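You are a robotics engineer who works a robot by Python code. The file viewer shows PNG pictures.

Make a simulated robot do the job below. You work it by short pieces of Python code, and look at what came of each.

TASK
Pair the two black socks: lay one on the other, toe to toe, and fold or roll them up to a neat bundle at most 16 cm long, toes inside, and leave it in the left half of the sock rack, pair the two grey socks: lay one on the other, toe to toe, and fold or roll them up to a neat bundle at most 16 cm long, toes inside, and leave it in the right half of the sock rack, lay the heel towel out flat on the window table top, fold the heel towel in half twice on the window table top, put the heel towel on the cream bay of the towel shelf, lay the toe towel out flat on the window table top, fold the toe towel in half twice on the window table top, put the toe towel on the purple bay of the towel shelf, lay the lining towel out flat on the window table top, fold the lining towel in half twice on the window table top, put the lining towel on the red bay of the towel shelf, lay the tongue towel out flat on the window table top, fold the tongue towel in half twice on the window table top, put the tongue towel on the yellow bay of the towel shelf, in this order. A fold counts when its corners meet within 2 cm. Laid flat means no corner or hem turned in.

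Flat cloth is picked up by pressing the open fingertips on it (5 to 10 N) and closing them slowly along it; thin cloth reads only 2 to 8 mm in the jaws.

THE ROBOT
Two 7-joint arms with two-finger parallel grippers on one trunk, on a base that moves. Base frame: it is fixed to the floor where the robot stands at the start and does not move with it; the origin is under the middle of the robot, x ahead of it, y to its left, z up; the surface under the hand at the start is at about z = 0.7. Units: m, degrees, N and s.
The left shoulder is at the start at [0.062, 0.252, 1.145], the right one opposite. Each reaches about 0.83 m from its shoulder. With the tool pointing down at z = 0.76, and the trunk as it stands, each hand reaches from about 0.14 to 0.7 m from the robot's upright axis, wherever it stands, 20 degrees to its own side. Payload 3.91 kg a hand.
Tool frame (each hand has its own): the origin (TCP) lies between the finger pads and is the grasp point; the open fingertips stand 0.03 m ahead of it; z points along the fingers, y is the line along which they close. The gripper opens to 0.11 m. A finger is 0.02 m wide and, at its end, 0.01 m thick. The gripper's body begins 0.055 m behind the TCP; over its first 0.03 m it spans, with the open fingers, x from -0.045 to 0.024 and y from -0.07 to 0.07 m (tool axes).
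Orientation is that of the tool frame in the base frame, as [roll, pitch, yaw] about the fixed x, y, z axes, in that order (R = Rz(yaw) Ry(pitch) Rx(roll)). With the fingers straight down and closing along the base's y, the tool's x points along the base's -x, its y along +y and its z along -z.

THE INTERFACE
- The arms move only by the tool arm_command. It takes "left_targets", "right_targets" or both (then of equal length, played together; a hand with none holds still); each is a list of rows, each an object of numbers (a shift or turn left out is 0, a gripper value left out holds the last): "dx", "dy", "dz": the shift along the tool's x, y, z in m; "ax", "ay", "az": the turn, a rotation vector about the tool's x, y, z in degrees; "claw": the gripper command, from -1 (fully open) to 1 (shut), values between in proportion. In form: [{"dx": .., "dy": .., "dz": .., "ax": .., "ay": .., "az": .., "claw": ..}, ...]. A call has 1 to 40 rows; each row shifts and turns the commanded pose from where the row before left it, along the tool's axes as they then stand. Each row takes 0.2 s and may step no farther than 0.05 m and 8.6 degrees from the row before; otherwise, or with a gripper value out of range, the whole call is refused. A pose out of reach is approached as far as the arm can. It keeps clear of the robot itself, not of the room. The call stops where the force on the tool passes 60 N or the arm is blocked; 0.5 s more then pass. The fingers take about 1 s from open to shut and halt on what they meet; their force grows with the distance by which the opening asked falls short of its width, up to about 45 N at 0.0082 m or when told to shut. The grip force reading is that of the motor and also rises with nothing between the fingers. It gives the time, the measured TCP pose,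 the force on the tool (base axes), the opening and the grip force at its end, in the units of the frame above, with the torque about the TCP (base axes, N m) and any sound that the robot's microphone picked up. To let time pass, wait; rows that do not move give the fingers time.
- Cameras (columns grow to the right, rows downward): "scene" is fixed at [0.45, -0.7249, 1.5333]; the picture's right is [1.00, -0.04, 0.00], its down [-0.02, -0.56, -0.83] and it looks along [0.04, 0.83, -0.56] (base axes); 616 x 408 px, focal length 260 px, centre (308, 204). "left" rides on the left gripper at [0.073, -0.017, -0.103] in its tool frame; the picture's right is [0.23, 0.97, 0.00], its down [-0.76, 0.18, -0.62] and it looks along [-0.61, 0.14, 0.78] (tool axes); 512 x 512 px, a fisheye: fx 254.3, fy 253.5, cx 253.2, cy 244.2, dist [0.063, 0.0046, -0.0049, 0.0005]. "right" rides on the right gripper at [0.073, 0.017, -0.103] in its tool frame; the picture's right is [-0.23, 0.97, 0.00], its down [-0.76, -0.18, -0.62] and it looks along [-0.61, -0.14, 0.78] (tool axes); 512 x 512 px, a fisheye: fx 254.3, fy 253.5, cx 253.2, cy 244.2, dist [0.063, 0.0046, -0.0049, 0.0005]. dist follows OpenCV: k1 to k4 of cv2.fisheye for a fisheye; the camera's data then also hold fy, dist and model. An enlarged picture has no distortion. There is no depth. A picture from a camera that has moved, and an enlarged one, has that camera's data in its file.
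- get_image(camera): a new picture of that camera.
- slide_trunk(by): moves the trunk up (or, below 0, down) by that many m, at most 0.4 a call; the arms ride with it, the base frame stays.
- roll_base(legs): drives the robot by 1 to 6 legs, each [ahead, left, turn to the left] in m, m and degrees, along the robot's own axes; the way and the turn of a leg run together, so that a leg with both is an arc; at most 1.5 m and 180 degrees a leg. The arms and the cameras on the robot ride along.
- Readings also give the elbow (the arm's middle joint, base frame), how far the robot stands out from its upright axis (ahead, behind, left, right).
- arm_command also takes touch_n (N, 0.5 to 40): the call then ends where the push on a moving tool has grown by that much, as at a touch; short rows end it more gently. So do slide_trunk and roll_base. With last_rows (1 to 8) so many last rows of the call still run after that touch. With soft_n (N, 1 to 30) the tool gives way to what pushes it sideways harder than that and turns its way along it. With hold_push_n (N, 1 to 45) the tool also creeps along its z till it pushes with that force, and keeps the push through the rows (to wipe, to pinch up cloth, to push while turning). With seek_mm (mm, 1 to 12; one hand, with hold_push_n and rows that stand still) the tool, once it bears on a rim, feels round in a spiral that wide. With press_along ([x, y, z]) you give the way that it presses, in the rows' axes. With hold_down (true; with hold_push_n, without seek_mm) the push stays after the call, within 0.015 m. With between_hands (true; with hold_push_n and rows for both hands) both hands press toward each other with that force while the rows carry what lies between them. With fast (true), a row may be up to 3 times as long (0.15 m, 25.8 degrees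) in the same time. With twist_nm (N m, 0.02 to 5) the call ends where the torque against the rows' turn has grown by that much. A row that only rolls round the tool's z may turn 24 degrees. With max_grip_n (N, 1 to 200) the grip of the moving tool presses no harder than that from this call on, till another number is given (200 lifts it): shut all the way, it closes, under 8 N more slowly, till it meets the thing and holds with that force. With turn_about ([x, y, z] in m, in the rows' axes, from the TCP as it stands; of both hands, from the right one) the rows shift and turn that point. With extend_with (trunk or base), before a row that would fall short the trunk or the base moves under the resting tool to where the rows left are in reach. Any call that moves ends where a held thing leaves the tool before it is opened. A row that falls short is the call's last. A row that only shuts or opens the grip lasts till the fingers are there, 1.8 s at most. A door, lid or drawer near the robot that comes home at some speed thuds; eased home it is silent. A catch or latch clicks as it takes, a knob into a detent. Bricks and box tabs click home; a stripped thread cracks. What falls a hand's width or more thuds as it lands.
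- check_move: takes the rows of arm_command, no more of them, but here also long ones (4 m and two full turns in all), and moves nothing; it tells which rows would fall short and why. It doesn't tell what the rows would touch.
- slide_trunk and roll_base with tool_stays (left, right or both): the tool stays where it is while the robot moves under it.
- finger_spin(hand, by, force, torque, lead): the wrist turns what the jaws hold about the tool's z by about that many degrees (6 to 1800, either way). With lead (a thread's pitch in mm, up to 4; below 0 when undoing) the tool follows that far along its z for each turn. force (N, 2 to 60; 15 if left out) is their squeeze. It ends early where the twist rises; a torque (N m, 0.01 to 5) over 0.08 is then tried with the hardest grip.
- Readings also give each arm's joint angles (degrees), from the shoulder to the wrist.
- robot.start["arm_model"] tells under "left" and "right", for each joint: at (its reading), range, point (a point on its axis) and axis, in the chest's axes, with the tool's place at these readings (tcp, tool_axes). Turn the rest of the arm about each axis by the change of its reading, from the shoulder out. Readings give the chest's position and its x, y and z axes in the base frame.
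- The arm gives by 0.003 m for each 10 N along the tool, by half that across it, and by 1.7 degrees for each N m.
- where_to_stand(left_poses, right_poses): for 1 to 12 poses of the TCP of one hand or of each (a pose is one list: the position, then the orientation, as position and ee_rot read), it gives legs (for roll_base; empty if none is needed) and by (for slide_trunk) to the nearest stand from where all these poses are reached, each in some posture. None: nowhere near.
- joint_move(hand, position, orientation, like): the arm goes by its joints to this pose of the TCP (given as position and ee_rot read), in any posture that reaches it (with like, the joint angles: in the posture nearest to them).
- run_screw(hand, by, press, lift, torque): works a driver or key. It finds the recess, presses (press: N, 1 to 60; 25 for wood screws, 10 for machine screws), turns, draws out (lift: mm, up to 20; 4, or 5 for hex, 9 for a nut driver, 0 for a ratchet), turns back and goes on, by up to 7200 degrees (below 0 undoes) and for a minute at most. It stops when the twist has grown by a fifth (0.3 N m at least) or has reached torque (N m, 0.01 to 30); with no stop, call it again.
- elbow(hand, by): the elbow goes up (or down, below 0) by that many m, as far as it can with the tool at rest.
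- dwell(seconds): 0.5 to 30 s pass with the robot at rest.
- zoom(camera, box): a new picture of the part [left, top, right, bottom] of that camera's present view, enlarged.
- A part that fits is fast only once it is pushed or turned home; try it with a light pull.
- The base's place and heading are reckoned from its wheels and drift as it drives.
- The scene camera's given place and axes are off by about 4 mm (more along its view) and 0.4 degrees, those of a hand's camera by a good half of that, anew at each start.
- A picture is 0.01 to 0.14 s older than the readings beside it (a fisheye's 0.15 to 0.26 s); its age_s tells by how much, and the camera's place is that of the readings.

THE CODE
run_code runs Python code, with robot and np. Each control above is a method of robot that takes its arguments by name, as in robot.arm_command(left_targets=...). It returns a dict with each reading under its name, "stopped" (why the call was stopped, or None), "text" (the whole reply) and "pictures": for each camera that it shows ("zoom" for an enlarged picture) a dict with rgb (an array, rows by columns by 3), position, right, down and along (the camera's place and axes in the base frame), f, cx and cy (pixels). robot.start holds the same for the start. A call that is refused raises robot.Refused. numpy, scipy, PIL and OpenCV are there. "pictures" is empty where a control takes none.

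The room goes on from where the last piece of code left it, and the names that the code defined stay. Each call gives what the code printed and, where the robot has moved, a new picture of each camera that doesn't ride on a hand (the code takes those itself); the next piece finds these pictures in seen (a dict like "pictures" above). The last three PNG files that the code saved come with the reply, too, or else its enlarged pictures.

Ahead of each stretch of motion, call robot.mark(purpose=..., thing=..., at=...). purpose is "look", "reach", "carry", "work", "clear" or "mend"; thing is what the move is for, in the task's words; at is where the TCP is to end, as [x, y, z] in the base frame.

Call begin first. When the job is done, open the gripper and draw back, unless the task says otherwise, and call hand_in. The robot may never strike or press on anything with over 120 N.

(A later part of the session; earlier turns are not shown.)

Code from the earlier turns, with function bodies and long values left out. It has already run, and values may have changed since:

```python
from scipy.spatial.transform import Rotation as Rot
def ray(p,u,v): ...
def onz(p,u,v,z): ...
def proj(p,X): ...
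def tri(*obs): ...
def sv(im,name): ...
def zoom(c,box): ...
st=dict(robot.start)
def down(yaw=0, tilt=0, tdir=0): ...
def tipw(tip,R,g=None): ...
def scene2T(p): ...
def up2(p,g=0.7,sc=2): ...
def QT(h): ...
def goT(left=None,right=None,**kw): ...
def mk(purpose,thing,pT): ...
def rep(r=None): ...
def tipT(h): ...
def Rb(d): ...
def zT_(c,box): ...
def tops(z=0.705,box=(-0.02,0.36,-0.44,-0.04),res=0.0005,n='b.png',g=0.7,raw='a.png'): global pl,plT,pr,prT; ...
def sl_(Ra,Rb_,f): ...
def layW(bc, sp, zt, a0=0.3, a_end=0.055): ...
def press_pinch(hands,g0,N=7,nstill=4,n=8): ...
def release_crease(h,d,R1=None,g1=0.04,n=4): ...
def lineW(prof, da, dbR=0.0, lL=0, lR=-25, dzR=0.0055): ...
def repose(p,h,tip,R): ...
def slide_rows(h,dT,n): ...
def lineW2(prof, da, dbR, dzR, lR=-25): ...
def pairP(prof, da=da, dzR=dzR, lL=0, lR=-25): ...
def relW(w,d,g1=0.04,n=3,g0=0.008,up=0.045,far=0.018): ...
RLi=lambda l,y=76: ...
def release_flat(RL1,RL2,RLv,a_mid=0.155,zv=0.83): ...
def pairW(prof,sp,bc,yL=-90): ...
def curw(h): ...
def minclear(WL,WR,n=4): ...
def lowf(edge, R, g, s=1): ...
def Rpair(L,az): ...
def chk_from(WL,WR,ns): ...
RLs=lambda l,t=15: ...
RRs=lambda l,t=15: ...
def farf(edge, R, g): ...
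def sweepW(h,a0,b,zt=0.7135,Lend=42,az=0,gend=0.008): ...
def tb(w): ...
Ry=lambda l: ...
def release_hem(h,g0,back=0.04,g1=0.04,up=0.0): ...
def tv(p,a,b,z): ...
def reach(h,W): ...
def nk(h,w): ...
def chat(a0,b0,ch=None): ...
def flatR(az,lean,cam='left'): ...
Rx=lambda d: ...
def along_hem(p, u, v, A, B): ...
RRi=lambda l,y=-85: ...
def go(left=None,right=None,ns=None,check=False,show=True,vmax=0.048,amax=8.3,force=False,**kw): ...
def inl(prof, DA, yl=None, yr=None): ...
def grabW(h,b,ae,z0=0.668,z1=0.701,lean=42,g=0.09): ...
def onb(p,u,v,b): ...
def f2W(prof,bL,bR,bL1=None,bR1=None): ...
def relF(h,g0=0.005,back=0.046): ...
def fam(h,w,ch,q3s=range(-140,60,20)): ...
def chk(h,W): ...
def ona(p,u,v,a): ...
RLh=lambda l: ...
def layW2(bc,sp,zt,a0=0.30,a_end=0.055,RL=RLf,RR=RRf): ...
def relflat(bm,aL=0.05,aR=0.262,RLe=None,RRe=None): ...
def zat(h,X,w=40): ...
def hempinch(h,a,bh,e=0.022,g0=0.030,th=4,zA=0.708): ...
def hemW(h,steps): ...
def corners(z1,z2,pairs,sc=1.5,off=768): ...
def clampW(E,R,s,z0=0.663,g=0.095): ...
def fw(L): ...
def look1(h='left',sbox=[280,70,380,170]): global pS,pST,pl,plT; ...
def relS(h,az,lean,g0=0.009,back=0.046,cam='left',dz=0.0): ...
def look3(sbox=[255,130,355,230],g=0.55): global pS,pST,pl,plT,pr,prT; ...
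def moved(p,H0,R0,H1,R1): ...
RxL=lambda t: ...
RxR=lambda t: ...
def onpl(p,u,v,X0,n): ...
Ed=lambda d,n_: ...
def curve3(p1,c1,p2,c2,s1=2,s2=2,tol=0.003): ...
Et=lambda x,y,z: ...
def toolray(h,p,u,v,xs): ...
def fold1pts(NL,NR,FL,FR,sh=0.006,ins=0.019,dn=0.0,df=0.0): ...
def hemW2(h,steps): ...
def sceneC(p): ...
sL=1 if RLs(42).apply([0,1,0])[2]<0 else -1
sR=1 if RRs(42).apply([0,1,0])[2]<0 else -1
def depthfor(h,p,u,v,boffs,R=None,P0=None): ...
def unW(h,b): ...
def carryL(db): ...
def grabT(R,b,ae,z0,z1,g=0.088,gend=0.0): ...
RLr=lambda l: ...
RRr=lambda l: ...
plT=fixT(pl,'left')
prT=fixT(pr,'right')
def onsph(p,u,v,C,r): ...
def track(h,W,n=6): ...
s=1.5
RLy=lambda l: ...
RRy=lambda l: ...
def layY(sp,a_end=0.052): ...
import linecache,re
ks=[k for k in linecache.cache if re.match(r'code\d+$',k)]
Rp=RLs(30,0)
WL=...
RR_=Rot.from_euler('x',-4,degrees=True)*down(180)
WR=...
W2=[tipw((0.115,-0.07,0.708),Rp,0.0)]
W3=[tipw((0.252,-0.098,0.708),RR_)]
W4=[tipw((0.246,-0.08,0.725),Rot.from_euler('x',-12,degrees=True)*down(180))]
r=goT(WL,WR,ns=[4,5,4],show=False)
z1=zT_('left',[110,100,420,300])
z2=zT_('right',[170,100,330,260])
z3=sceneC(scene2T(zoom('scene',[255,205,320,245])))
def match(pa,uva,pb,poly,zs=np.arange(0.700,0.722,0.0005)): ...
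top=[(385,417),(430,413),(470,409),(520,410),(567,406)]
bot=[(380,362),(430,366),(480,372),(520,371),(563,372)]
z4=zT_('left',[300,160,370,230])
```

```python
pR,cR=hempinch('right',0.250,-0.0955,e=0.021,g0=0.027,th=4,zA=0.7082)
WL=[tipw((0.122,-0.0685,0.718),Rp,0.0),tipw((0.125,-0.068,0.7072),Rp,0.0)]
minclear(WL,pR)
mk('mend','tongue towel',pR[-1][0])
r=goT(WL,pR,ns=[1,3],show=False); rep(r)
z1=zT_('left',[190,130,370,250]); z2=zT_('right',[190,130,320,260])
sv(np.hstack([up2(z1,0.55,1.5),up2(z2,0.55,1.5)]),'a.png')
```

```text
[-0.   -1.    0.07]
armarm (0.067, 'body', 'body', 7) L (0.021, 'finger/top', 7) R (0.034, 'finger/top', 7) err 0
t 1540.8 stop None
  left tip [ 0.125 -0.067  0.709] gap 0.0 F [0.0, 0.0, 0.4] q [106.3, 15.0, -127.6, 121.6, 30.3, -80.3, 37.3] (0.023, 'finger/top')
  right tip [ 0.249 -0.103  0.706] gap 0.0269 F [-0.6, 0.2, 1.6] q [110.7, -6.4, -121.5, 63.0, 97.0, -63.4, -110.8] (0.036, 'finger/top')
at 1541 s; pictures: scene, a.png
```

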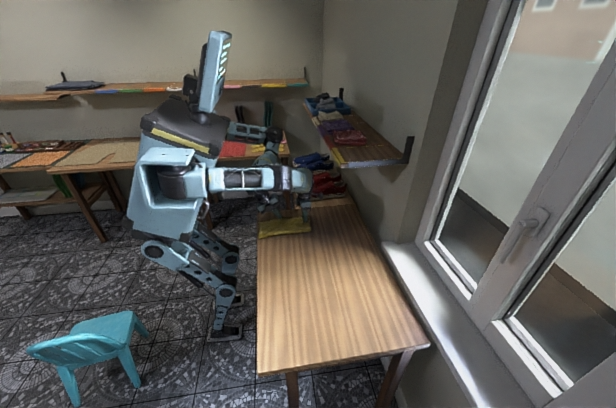

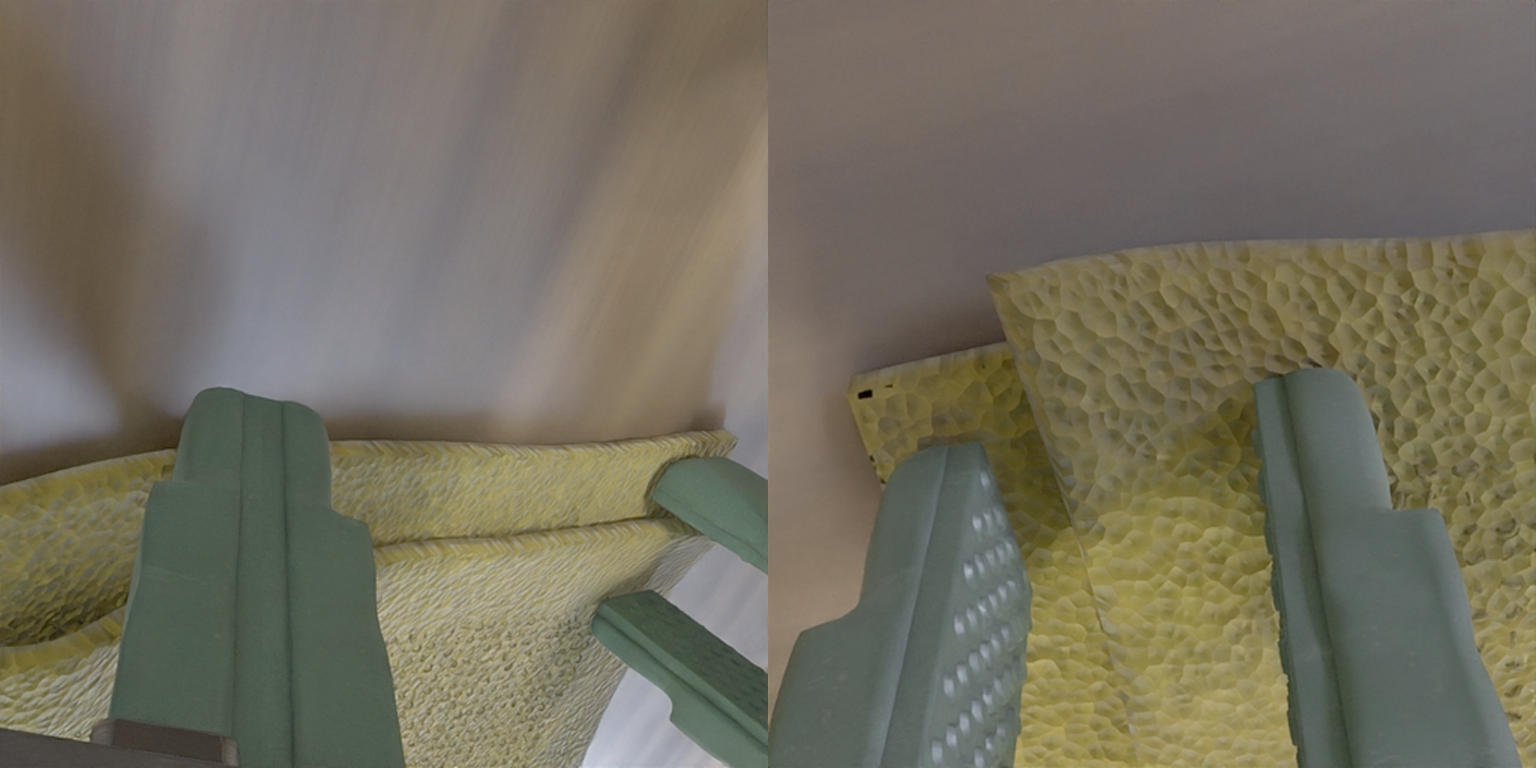

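```python
pR,cR=hempinch('right',0.250,-0.0955,e=0.021,g0=0.027,th=2.5,zA=0.7085)
WL=[tipw((0.125,-0.070,0.7085),Rp,0.0)]+[tipw((0.125,-0.070,0.7052),Rp,0.0)]*6
r=goT(WL,cR,ns=[1]*6+[2],show=False); rep(r)
z1=zT_('left',[190,130,370,250]); z2=zT_('right',[190,130,320,260])
sv(np.hstack([up2(z1,0.55,1.5),up2(z2,0.55,1.5)]),'a.png')
```

```text
[-0.   -1.    0.04]
t 1542.8 stop None
  left tip [ 0.125 -0.071  0.707] gap 0.0 F [0.2, 1.8, 8.1] q [105.9, 14.9, -127.4, 121.2, 30.1, -80.1, 37.4] (0.022, 'finger/top')
  right tip [ 0.251 -0.114  0.71 ] gap 0.0026 F [0.0, 0.5, 2.3] q [111.4, -4.0, -121.3, 65.9, 96.1, -62.3, -110.8] (0.039, 'finger/top')
at 1543 s; pictures: scene, a.png
```

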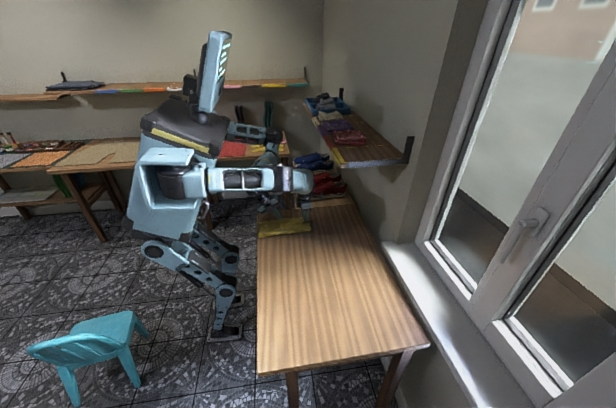

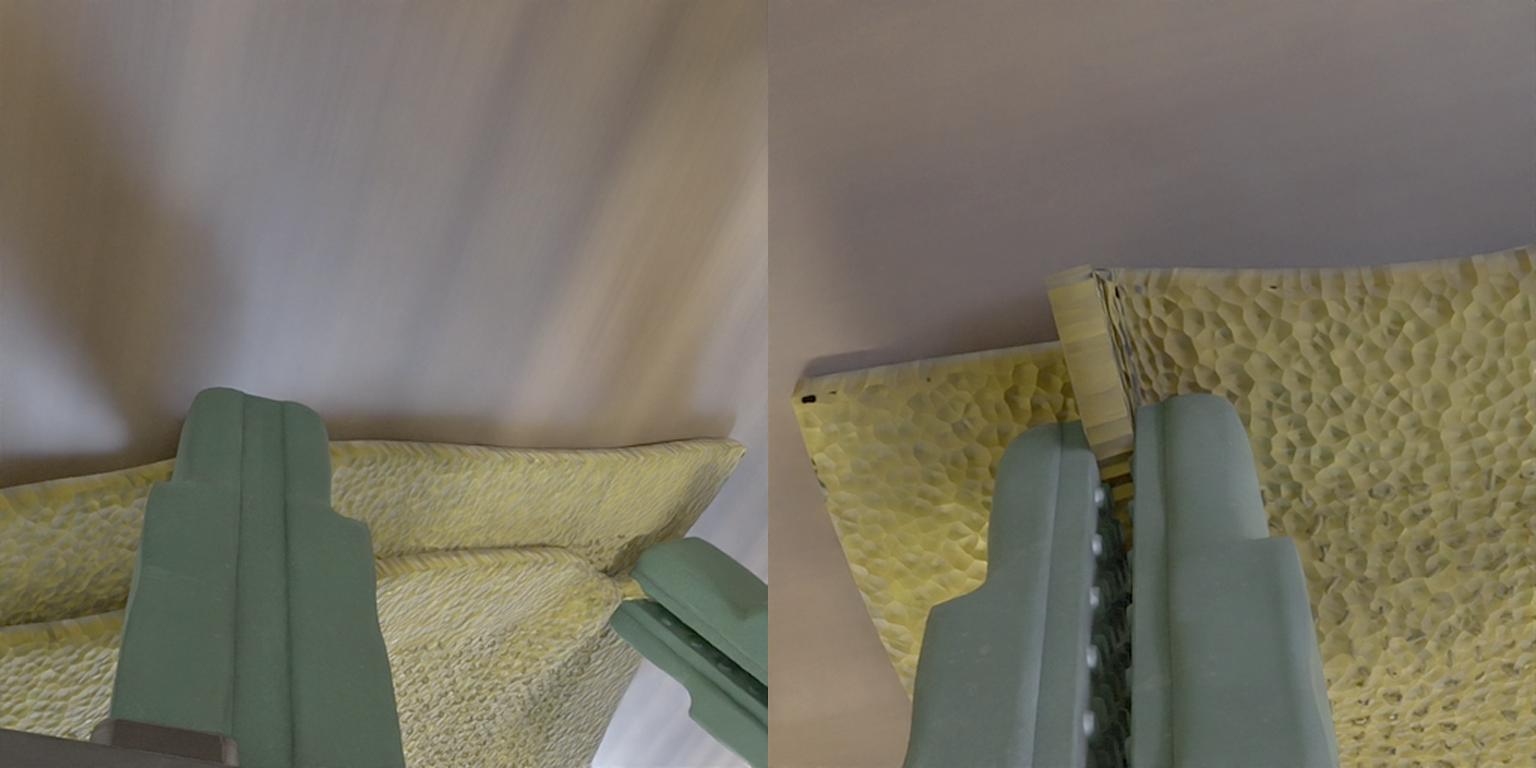

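```python
def onplane(p,u,v,P0,n):
    o,d=ray(p,u,v);return o+d*((P0-o)@n)/(d@n)
tR=tipT('right');nR=QT('right').apply([0,1,0]);print(tR)
for uv in((1070,277),(1108,455),(1120,490)): print(onplane(z2,(uv[0]-768)/s,uv[1]/s,tR,nR).round(4))
print('hem in left view',tri((z1,628/s,590/s),(z2,(1120-768)/s,490/s)))
print('Fb',onz(z2,(795-768)/s,397/s,0.705).round(4))
```

```text
[ 0.25053448 -0.11391785  0.71024431]
[ 0.2768 -0.1133  0.7168]
[ 0.2618 -0.1131  0.7239]
[ 0.2571 -0.1132  0.7226]
hem in left view (array([ 0.2472, -0.115 ,  0.7085]), [0.0036, 0.0036])
Fb [ 0.2666 -0.0808  0.705 ]
at 1543 s; pictures: none, as the robot has not moved
```

```python
A0={'right':tipT('right')+QT('right').apply([0,0.0013,0])};print(A0)
WR=hemW2('right',[(-0.002,0.005,0.720,7,0),(-0.007,0.016,0.722,13,0),(-0.008,0.021,0.715,17,0)])
minclear(None,WR)
mk('mend','tongue towel',WR[-1][0])
r=goT(None,WR,ns=[1,2,1],show=False); rep(r)
tops(0.705,(-0.02,0.31,-0.24,0.02),0.0004,g=0.6,raw=None)
z1=zT_('left',[190,130,370,250]); z2=zT_('right',[190,130,320,260])
sv(np.hstack([up2(z1,0.55,1.5),up2(z2,0.55,1.5)]),'a.png')
z3=sceneC(scene2T(zoom('scene',[255,205,320,245]))); sv(up2(z3,0.6,1.5),'c.png')
```

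```text
{'right': array([ 0.25054544, -0.1152159 ,  0.71031461])}
armarm (0.058, 'body', 'body', 10) L (0.022, 'finger/top', 0) R (0.036, 'finger/top', 11) err 0
t 1544.0 stop None
  left tip [ 0.126 -0.071  0.707] gap 0.0 F [-0.5, 1.3, 7.3] q [106.1, 14.9, -127.3, 121.4, 30.2, -80.2, 37.4] (0.021, 'finger/top')
  right tip [ 0.243 -0.093  0.713] gap 0.0026 F [0.1, 0.1, -0.2] q [107.4, -16.2, -120.7, 50.4, 94.2, -77.8, -111.7] (0.035, 'finger/top')
at 1544 s; pictures: scene, b.png, a.png, c.png
```

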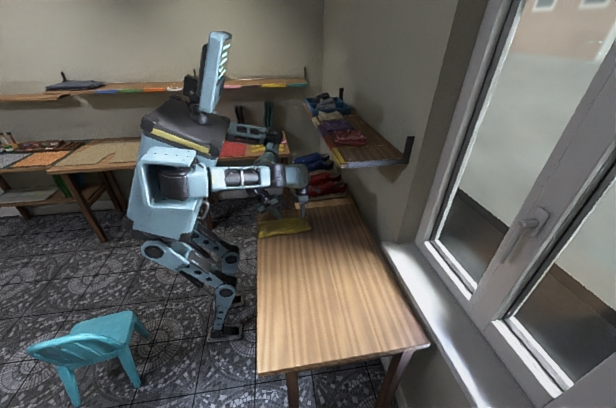

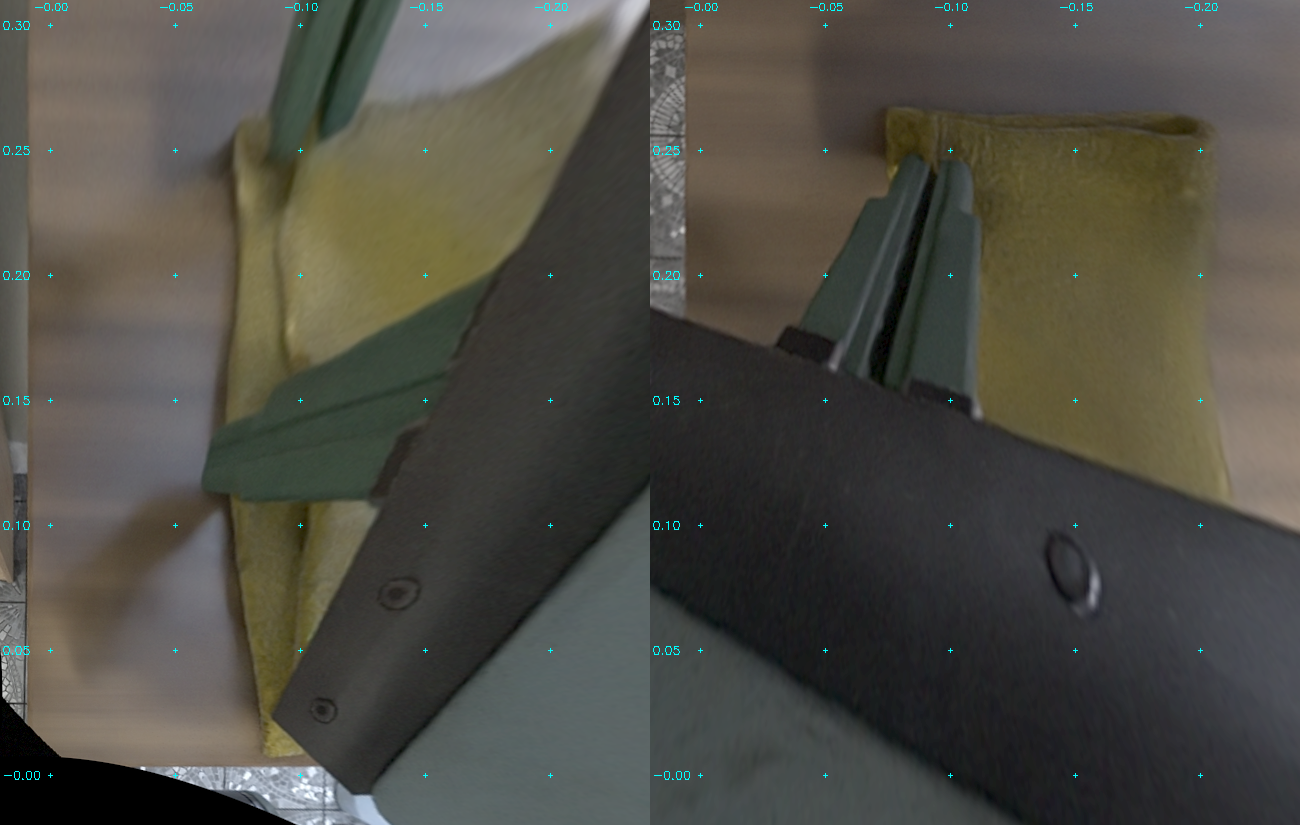

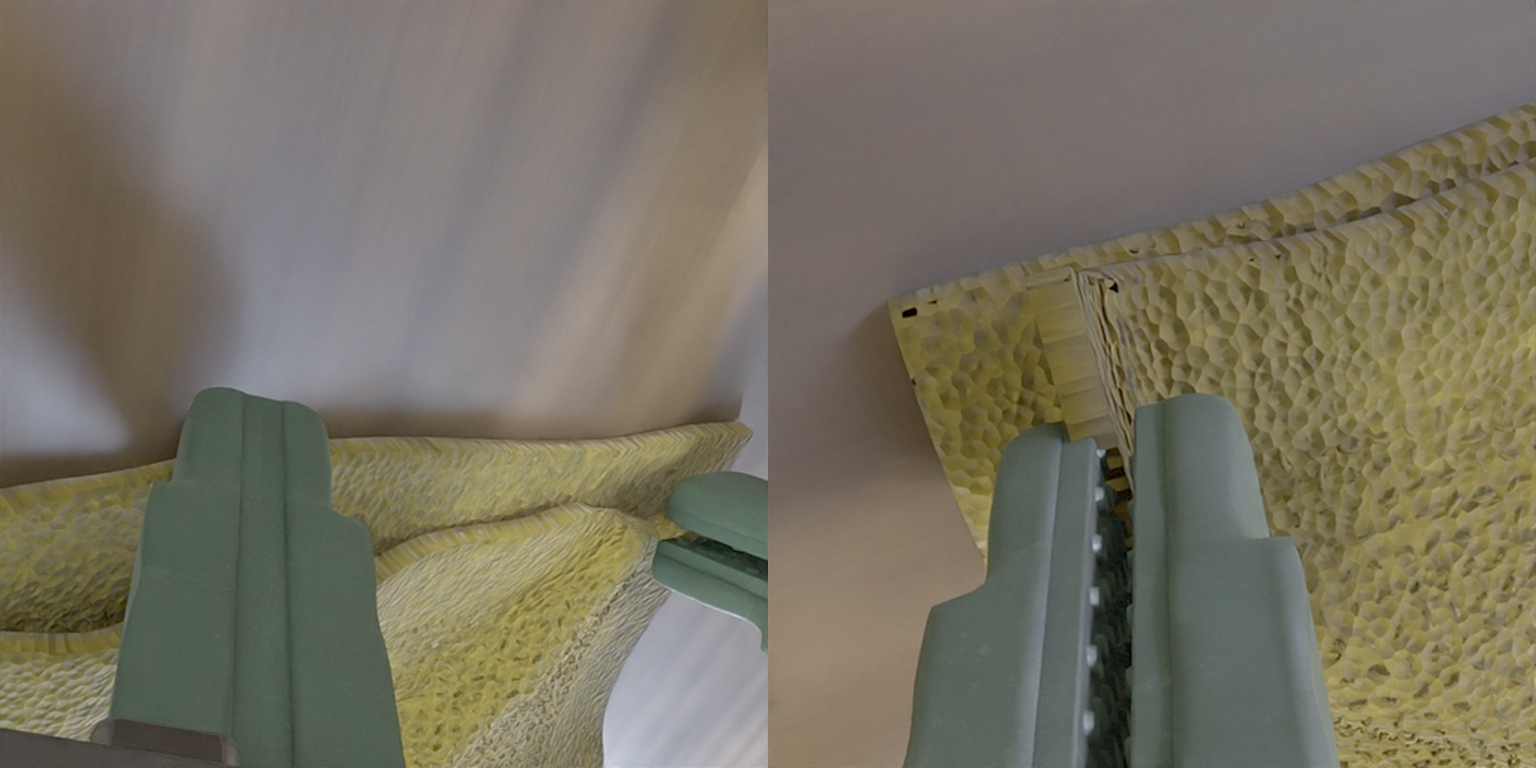

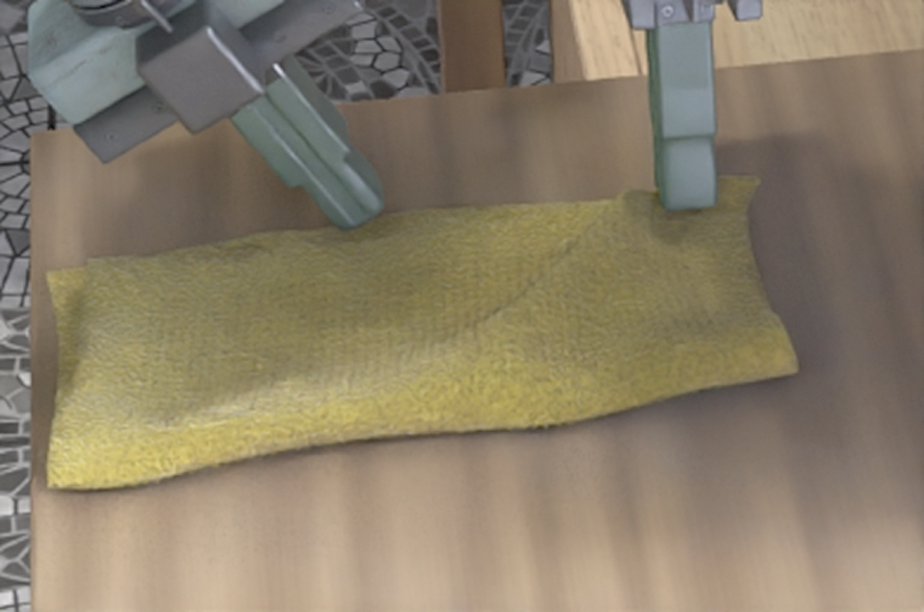

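```python
WR=hemW2('right',[(-0.006,0.022,0.7112,18,0)])
t=tipT('left')
WR+=relW(WR[0],(0,1,0),g0=0.004)
WL=[curw('left')[:2]+(None,)]*4+[tipw(t+[-0.006,0.004,0.035],Rp)]
minclear(WL,WR)
mk('clear','tongue towel',WR[-1][0])
r=goT(WL,WR,ns=[1,1,1,1,2],show=False); rep(r)
tops(0.705,(-0.02,0.31,-0.24,0.02),0.0004,g=0.6,raw=None)
z1=zT_('left',[110,100,420,300]); z2=zat('right',(0.265,-0.11,0.707),50)
sv(np.hstack([up2(z1,0.55,1.5),up2(z2,0.55,1.5)]),'a.png')
z3=sceneC(scene2T(zoom('scene',[255,205,320,245]))); sv(up2(z3,0.6,1.5),'c.png')
```

```text
armarm (0.05, 'fore', 'fore', 15) L (0.02, 'finger/top', 1) R (0.032, 'finger/top', 2) err 0
t 1547.0 stop None
  left tip [ 0.115 -0.067  0.74 ] gap 0.0 F [0.9, -0.5, -0.2] q [108.9, 16.1, -124.9, 126.9, 33.5, -83.9, 37.2] (0.053, 'finger/top')
  right tip [ 0.245 -0.072  0.757] gap 0.0403 F [-0.2, 0.7, 0.1] q [97.1, -16.3, -90.2, 48.1, 64.1, -97.7, -114.9] (0.078, 'finger/top')
at 1547 s; pictures: scene, b.png, a.png, c.png
```

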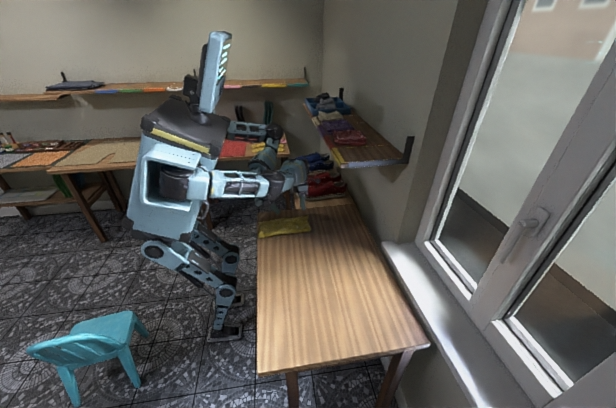

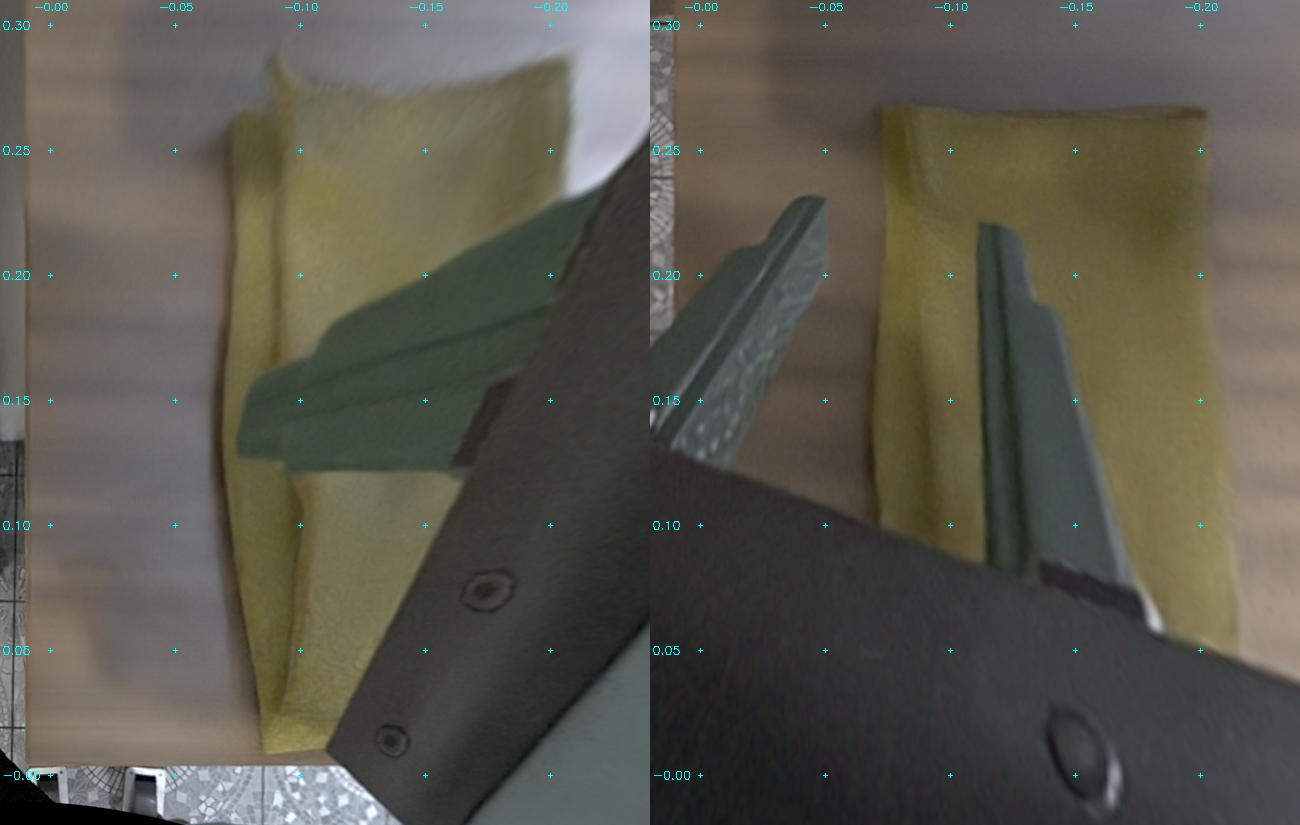

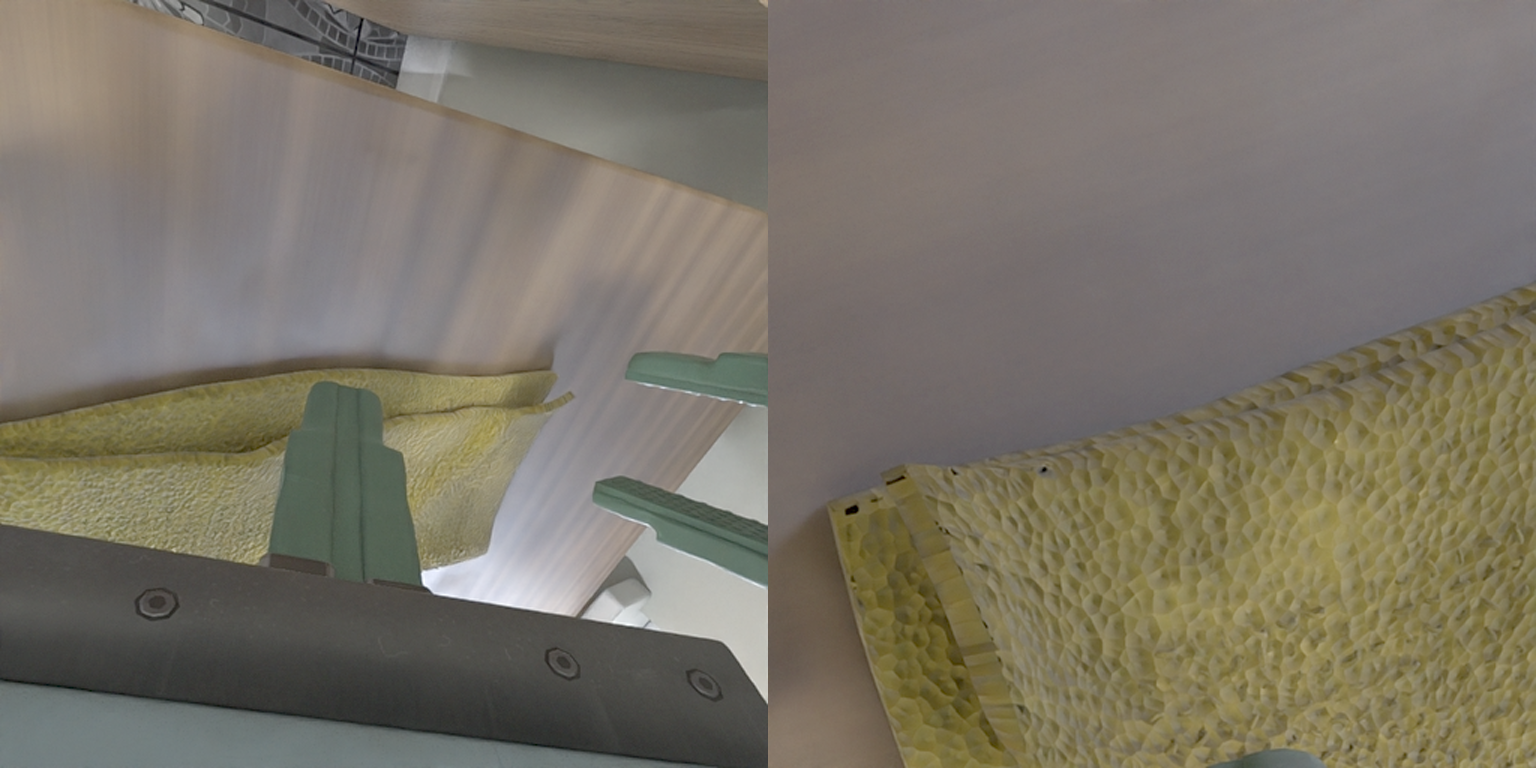

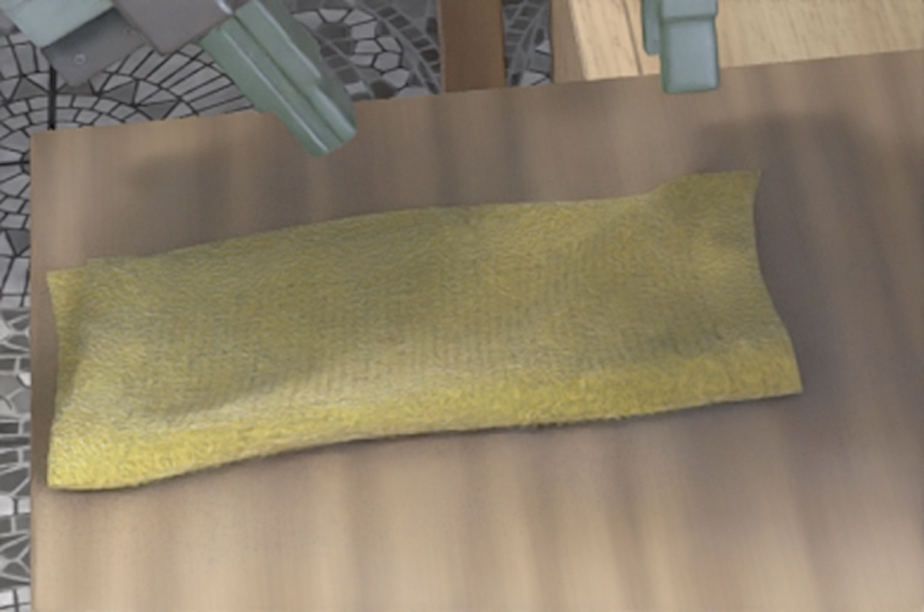

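```python
print('Ft',tri((z1,572/s,396/s),(z2,(893-768)/s,470/s),(z3,760/s,171/s)),'Fb',tri((z1,555/s,373/s),(z2,(829-768)/s,505/s)))
z4=zat('left',(0.015,-0.09,0.708),28); z5=sceneC(scene2T(zoom('scene',[255,216,270,232])))
sv(up2(z4,0.5,1.5),'a.png'); sv(up2(z5,0.6,1.5),'b.png')
```

```text
Ft (array([ 0.2717, -0.0812,  0.7151]), [0.0012, 0.0014, 0.0006]) Fb (array([ 0.2667, -0.0747,  0.7037]), [0.0008, 0.0008])
at 1547 s; pictures: a.png, b.png
```

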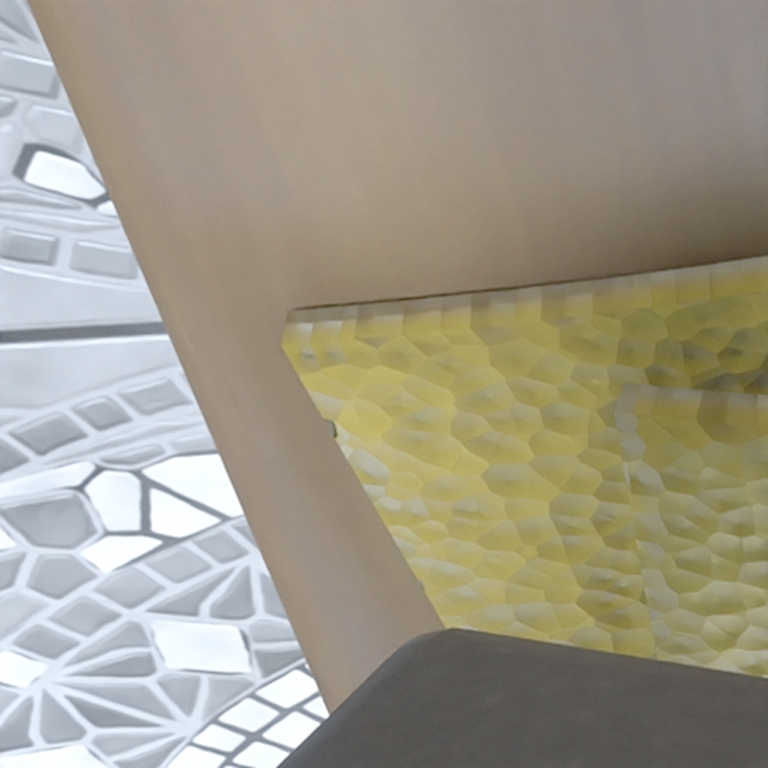

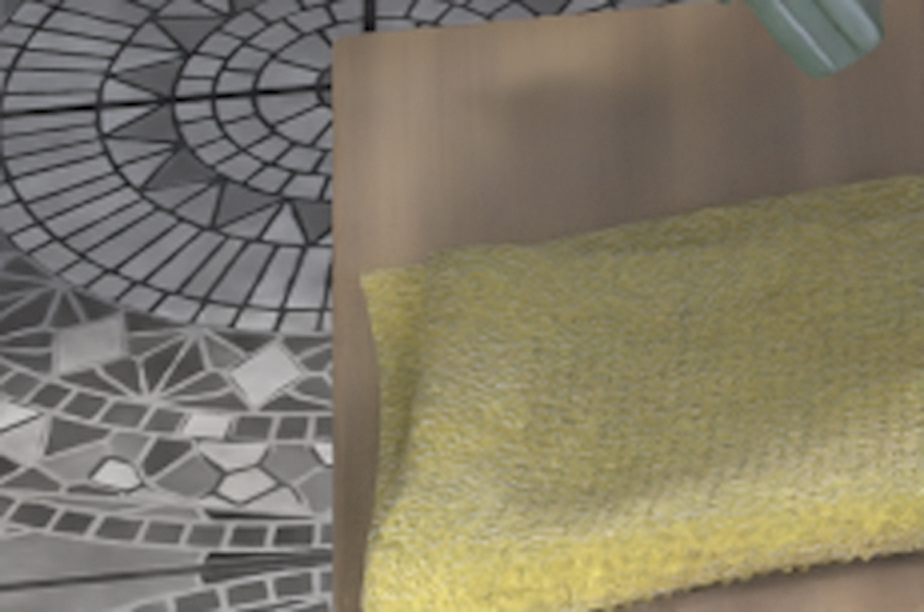

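```python
print('Nb',tri((z4,283/s,343/s),(z5,361/s,274/s)),'Nt',tri((z4,615/s,405/s),(z5,427/s,252/s)))
# print earlier fold-2 code for the red towel
hit=[k for k in ks if 'lining towel' in ''.join(linecache.cache[k][2])]
print(hit)
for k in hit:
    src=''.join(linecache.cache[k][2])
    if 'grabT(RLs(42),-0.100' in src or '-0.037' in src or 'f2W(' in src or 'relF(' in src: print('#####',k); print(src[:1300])
```

```text
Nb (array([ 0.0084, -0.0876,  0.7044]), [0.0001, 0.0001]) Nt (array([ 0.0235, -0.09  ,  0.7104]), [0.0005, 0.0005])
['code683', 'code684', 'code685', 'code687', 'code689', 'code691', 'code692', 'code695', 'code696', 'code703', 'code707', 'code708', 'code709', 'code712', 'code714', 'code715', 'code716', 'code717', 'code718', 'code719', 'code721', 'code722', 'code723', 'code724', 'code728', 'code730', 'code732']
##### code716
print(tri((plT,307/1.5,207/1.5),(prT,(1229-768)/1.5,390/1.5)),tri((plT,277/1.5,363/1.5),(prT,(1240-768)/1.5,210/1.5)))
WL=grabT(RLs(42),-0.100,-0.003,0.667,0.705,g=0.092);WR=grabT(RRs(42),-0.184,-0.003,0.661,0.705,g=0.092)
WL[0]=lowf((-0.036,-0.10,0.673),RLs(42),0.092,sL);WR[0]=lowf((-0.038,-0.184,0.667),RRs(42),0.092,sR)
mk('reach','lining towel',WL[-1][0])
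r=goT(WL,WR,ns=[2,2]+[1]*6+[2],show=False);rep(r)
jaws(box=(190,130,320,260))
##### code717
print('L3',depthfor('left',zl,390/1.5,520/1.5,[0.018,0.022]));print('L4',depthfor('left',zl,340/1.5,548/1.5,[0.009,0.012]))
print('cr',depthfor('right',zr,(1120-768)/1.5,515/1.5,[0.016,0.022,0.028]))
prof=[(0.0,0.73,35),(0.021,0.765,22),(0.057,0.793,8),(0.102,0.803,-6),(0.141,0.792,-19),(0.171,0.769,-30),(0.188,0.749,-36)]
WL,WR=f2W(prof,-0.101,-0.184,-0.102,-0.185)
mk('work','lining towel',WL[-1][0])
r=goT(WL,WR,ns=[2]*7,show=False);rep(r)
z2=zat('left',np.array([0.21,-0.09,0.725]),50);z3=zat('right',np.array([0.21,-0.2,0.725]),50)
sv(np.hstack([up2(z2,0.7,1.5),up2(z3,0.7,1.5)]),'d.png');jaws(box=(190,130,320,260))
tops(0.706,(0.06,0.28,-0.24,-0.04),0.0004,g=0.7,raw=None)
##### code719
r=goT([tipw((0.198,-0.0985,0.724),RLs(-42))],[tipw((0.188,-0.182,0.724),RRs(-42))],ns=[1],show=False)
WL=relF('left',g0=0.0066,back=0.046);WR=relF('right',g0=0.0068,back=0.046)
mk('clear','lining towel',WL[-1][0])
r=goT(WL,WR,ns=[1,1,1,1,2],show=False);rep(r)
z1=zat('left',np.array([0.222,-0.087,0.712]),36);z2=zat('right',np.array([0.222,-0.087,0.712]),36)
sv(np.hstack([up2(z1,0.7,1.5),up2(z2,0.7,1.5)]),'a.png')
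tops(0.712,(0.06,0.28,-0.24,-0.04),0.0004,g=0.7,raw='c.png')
at 1547 s; pictures: none, as the robot has not moved
```

```python
WR=[tipw((0.22,-0.12,0.748),Rot.from_euler('x',-6,degrees=True)*down(180),0.05),tipw((0.205,-0.141,0.722),down(180)),tipw((0.20,-0.142,0.7066),down(180)),tipw((0.165,-0.142,0.7066),down(180)),tipw((0.158,-0.145,0.737),down(174))]
WL=[tipw((0.07,-0.075,0.755),RLs(28,5),0.04),tipw((0.04,-0.082,0.757),RLs(27,9),0.06),tipw((0.025,-0.087,0.756),RLs(27,11),0.075),tipw((0.008,-0.092,0.753),RLs(27,13),0.088),tipw((0.002,-0.094,0.752),RLs(27,14))]
WR2=[tipw((0.115,-0.158,0.772),Rb(7)*down(143,2,90),0.07),tipw((0.02,-0.193,0.76),Rb(20)*down(105,14,90),0.088),lowf((-0.048,-0.189,0.712),RRs(34),0.088,sR)]
WL2=[tipw((-0.004,-0.097,0.75),RLs(28,15),0.088),tipw((-0.012,-0.10,0.747),RLs(30,15)),lowf((-0.048,-0.103,0.712),RLs(34),0.088,sL)]
goT(WL+WL2,WR+WR2,ns=[2,1,2,3,1,3,4,3],check=True);minclear(WL+WL2,WR+WR2,3)
```

```text
[2, 1, 2, 3, 1, 4, 5, 3] every row is in reach
armarm (0.043, 'body', 'body', 19) L (0.059, 'finger/top', 0) R (0.035, 'finger/top', 8) err 0
at 1547 s; pictures: scene
```

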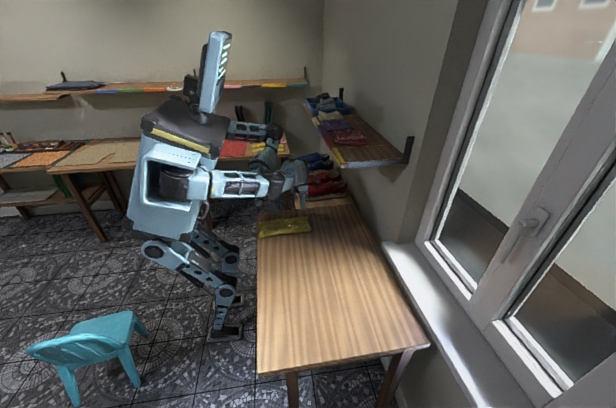

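```python
mk('work','tongue towel',WR[3][0])
r=goT(WL,WR,ns=[2,1,2,3,1],show=False)
mk('reach','tongue towel',WR2[-1][0])
r=goT(WL2,WR2,ns=[4,5,3],show=False);rep(r)
z1=zat('left',np.array([-0.01,-0.11,0.695]),64);z2=zat('right',np.array([-0.01,-0.18,0.695]),64)
sv(np.hstack([up2(z1,0.6,1.5),up2(z2,0.6,1.5)]),'a.png')
tops(0.706,(-0.06,0.28,-0.24,-0.02),0.0004,g=0.6,raw='c.png')
```

```text
t 1552.3 stop None
  left tip [-0.014 -0.103  0.735] gap 0.0882 F [-0.2, 0.4, 0.4] q [95.1, 7.5, -134.3, 138.8, 7.8, -99.6, 51.3] (0.064, 'finger/top')
  right tip [-0.014 -0.186  0.738] gap 0.0882 F [-0.2, 0.8, 0.4] q [50.2, 33.1, -94.9, 141.8, -14.2, -94.0, -0.8] (0.067, 'finger/top')
at 1552 s; pictures: scene, a.png, b.png, c.png
```

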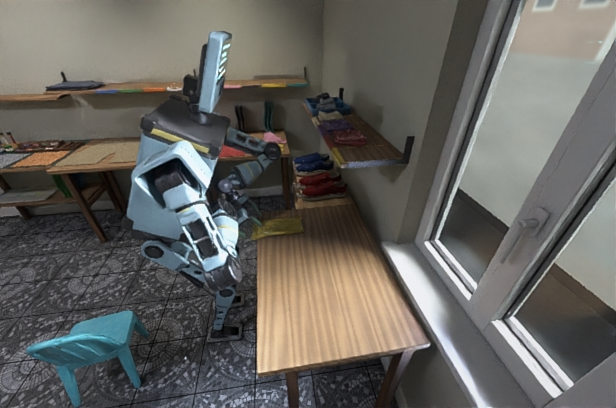

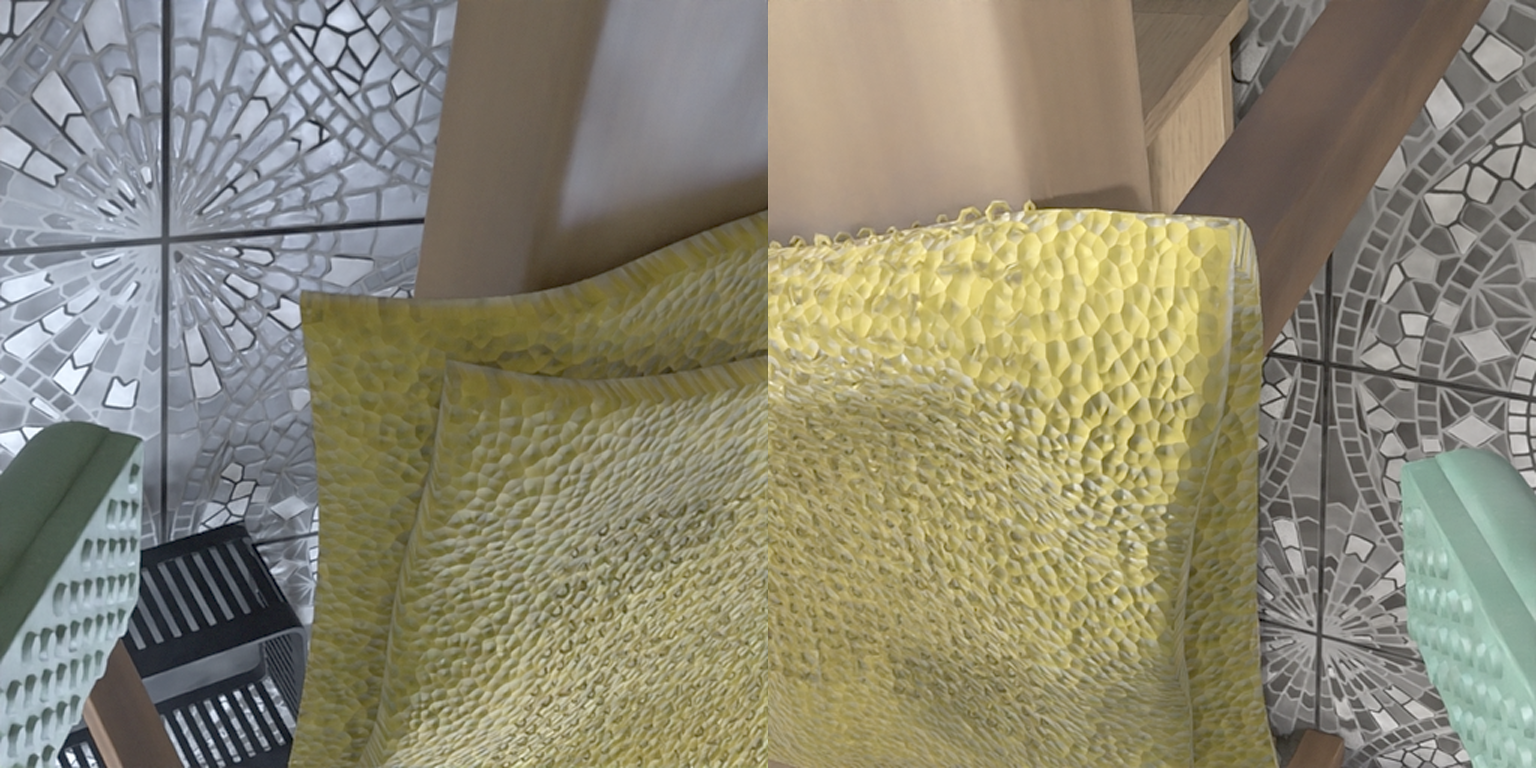

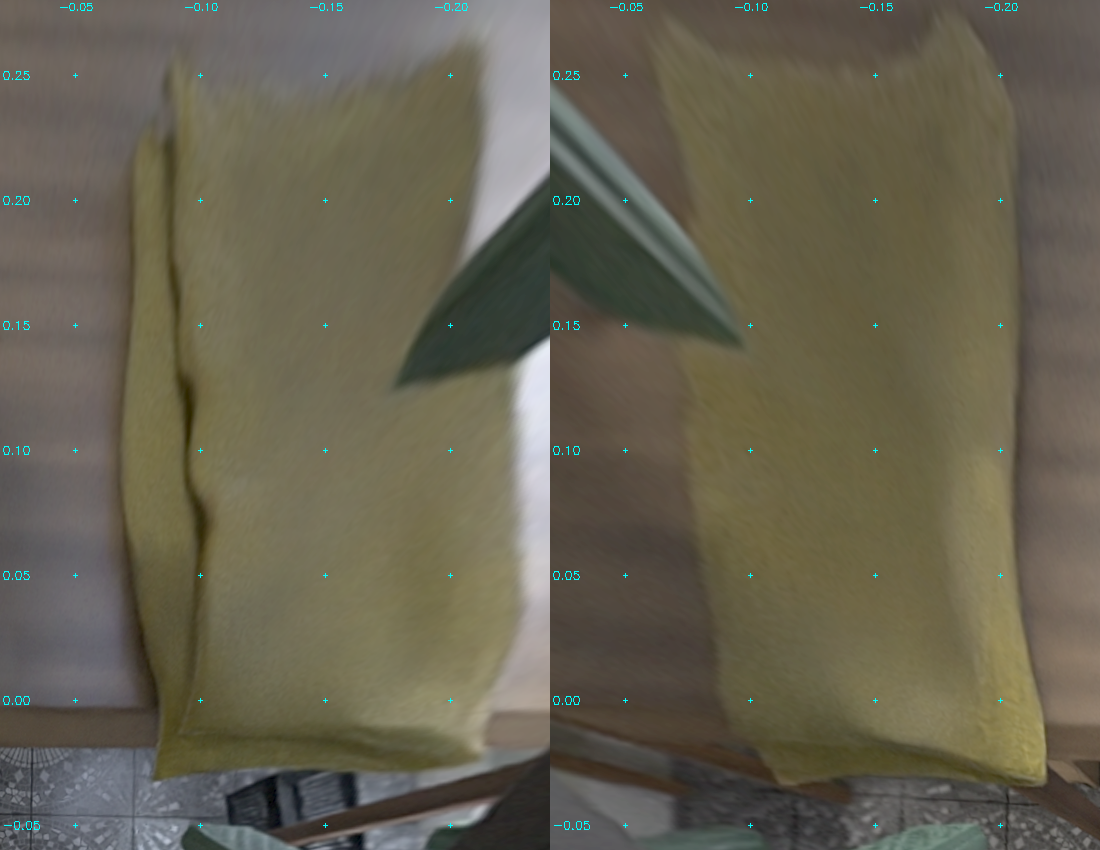

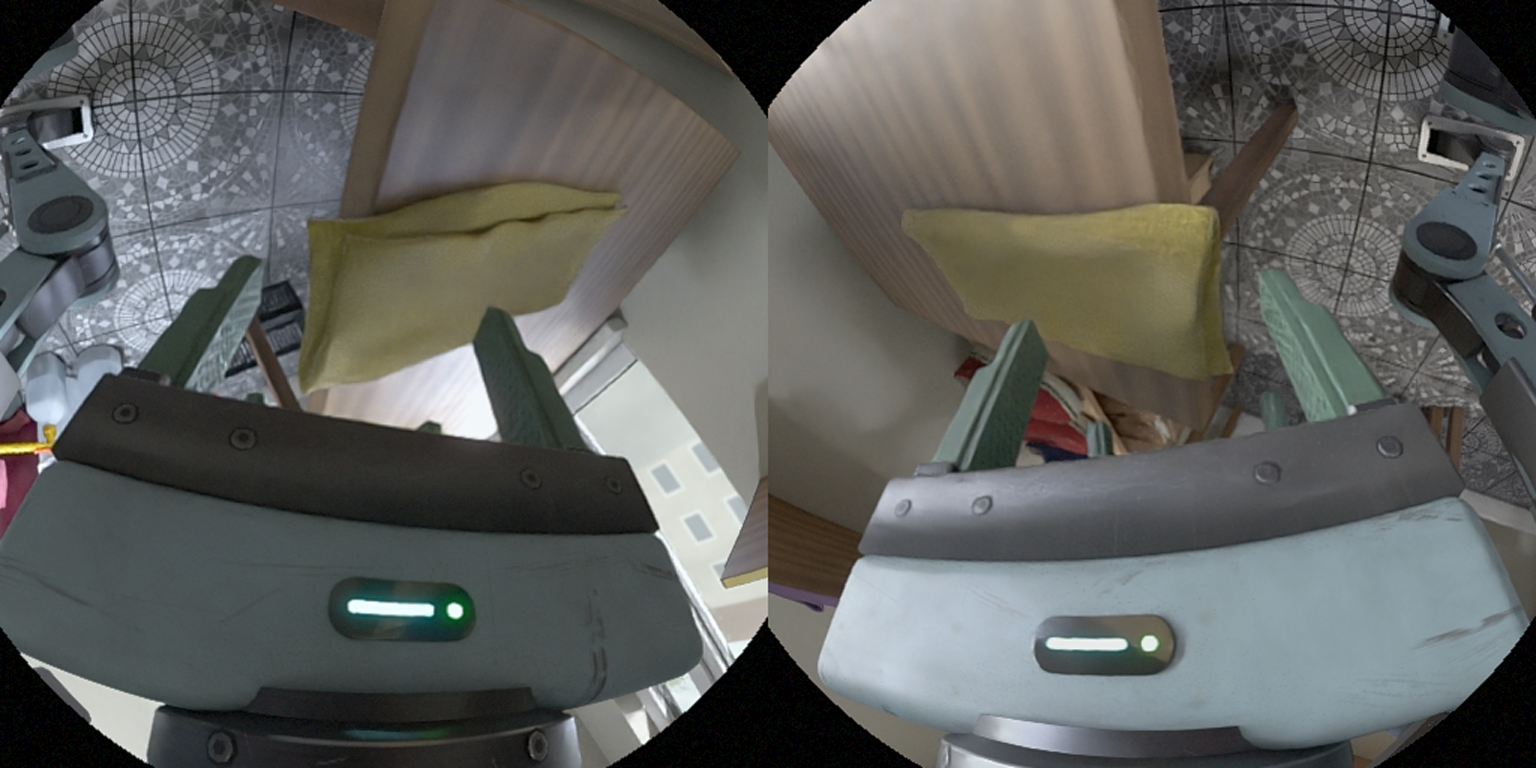

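```python
print('Nb',tri((plT,308/1.5,221/1.5),(prT,(1231-768)/1.5,373/1.5)),'cr',tri((plT,303/1.5,392/1.5),(prT,(1216-768)/1.5,208/1.5)))
print('Nt',[onz(z1,443/1.5,372/1.5,z_).round(4) for z_ in(0.704,0.707,0.71)],'Nb',[onz(z1,302/1.5,320/1.5,z_).round(4) for z_ in(0.698,0.701)])
print(st.get('right_elbow'),st.get('left_elbow'))
WL=grabT(RLs(42),-0.103,-0.002,0.667,0.705,g=0.092);WR=grabT(RRs(42),-0.190,-0.003,0.661,0.705,g=0.092)
WL[0]=lowf((-0.040,-0.103,0.673),RLs(42),0.092,sL);WR[0]=lowf((-0.042,-0.190,0.667),RRs(42),0.092,sR)
prof=[(0.0,0.73,35),(0.021,0.765,22),(0.057,0.793,8),(0.102,0.803,-6),(0.141,0.792,-19),(0.171,0.769,-30),(0.188,0.749,-36)]
WL2,WR2=f2W(prof,-0.102,-0.189,-0.096,-0.183)
minclear(WL+WL2,WR+WR2,3); goT(WL+WL2,WR+WR2,ns=[2,2]+[1]*6+[2]+[2]*7,check=True)
```

```text
Nb (array([-0.026 , -0.0906,  0.6937]), [0.0005, 0.0005]) cr (array([-0.0267, -0.2138,  0.7021]), [0.0048, 0.0048])
Nt [array([-0.0118, -0.0952,  0.704 ]), array([-0.0138, -0.0927,  0.707 ]), array([-0.0158, -0.0902,  0.71  ])] Nb [array([-0.0276, -0.0901,  0.698 ]), array([-0.0291, -0.0878,  0.701 ])]
[0.2186, -0.1099, 0.8589] [0.3174, 0.5926, 0.9881]
armarm (0.044, 'body', 'body', 0) L (0.004, 'finger/top', 5) R (0.001, 'finger/top', 5) err 0
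[2, 2, 1, 1, 1, 1, 1, 1, 2, 2, 2, 2, 2, 2, 2, 2] every row is in reach
at 1552 s; pictures: scene
```

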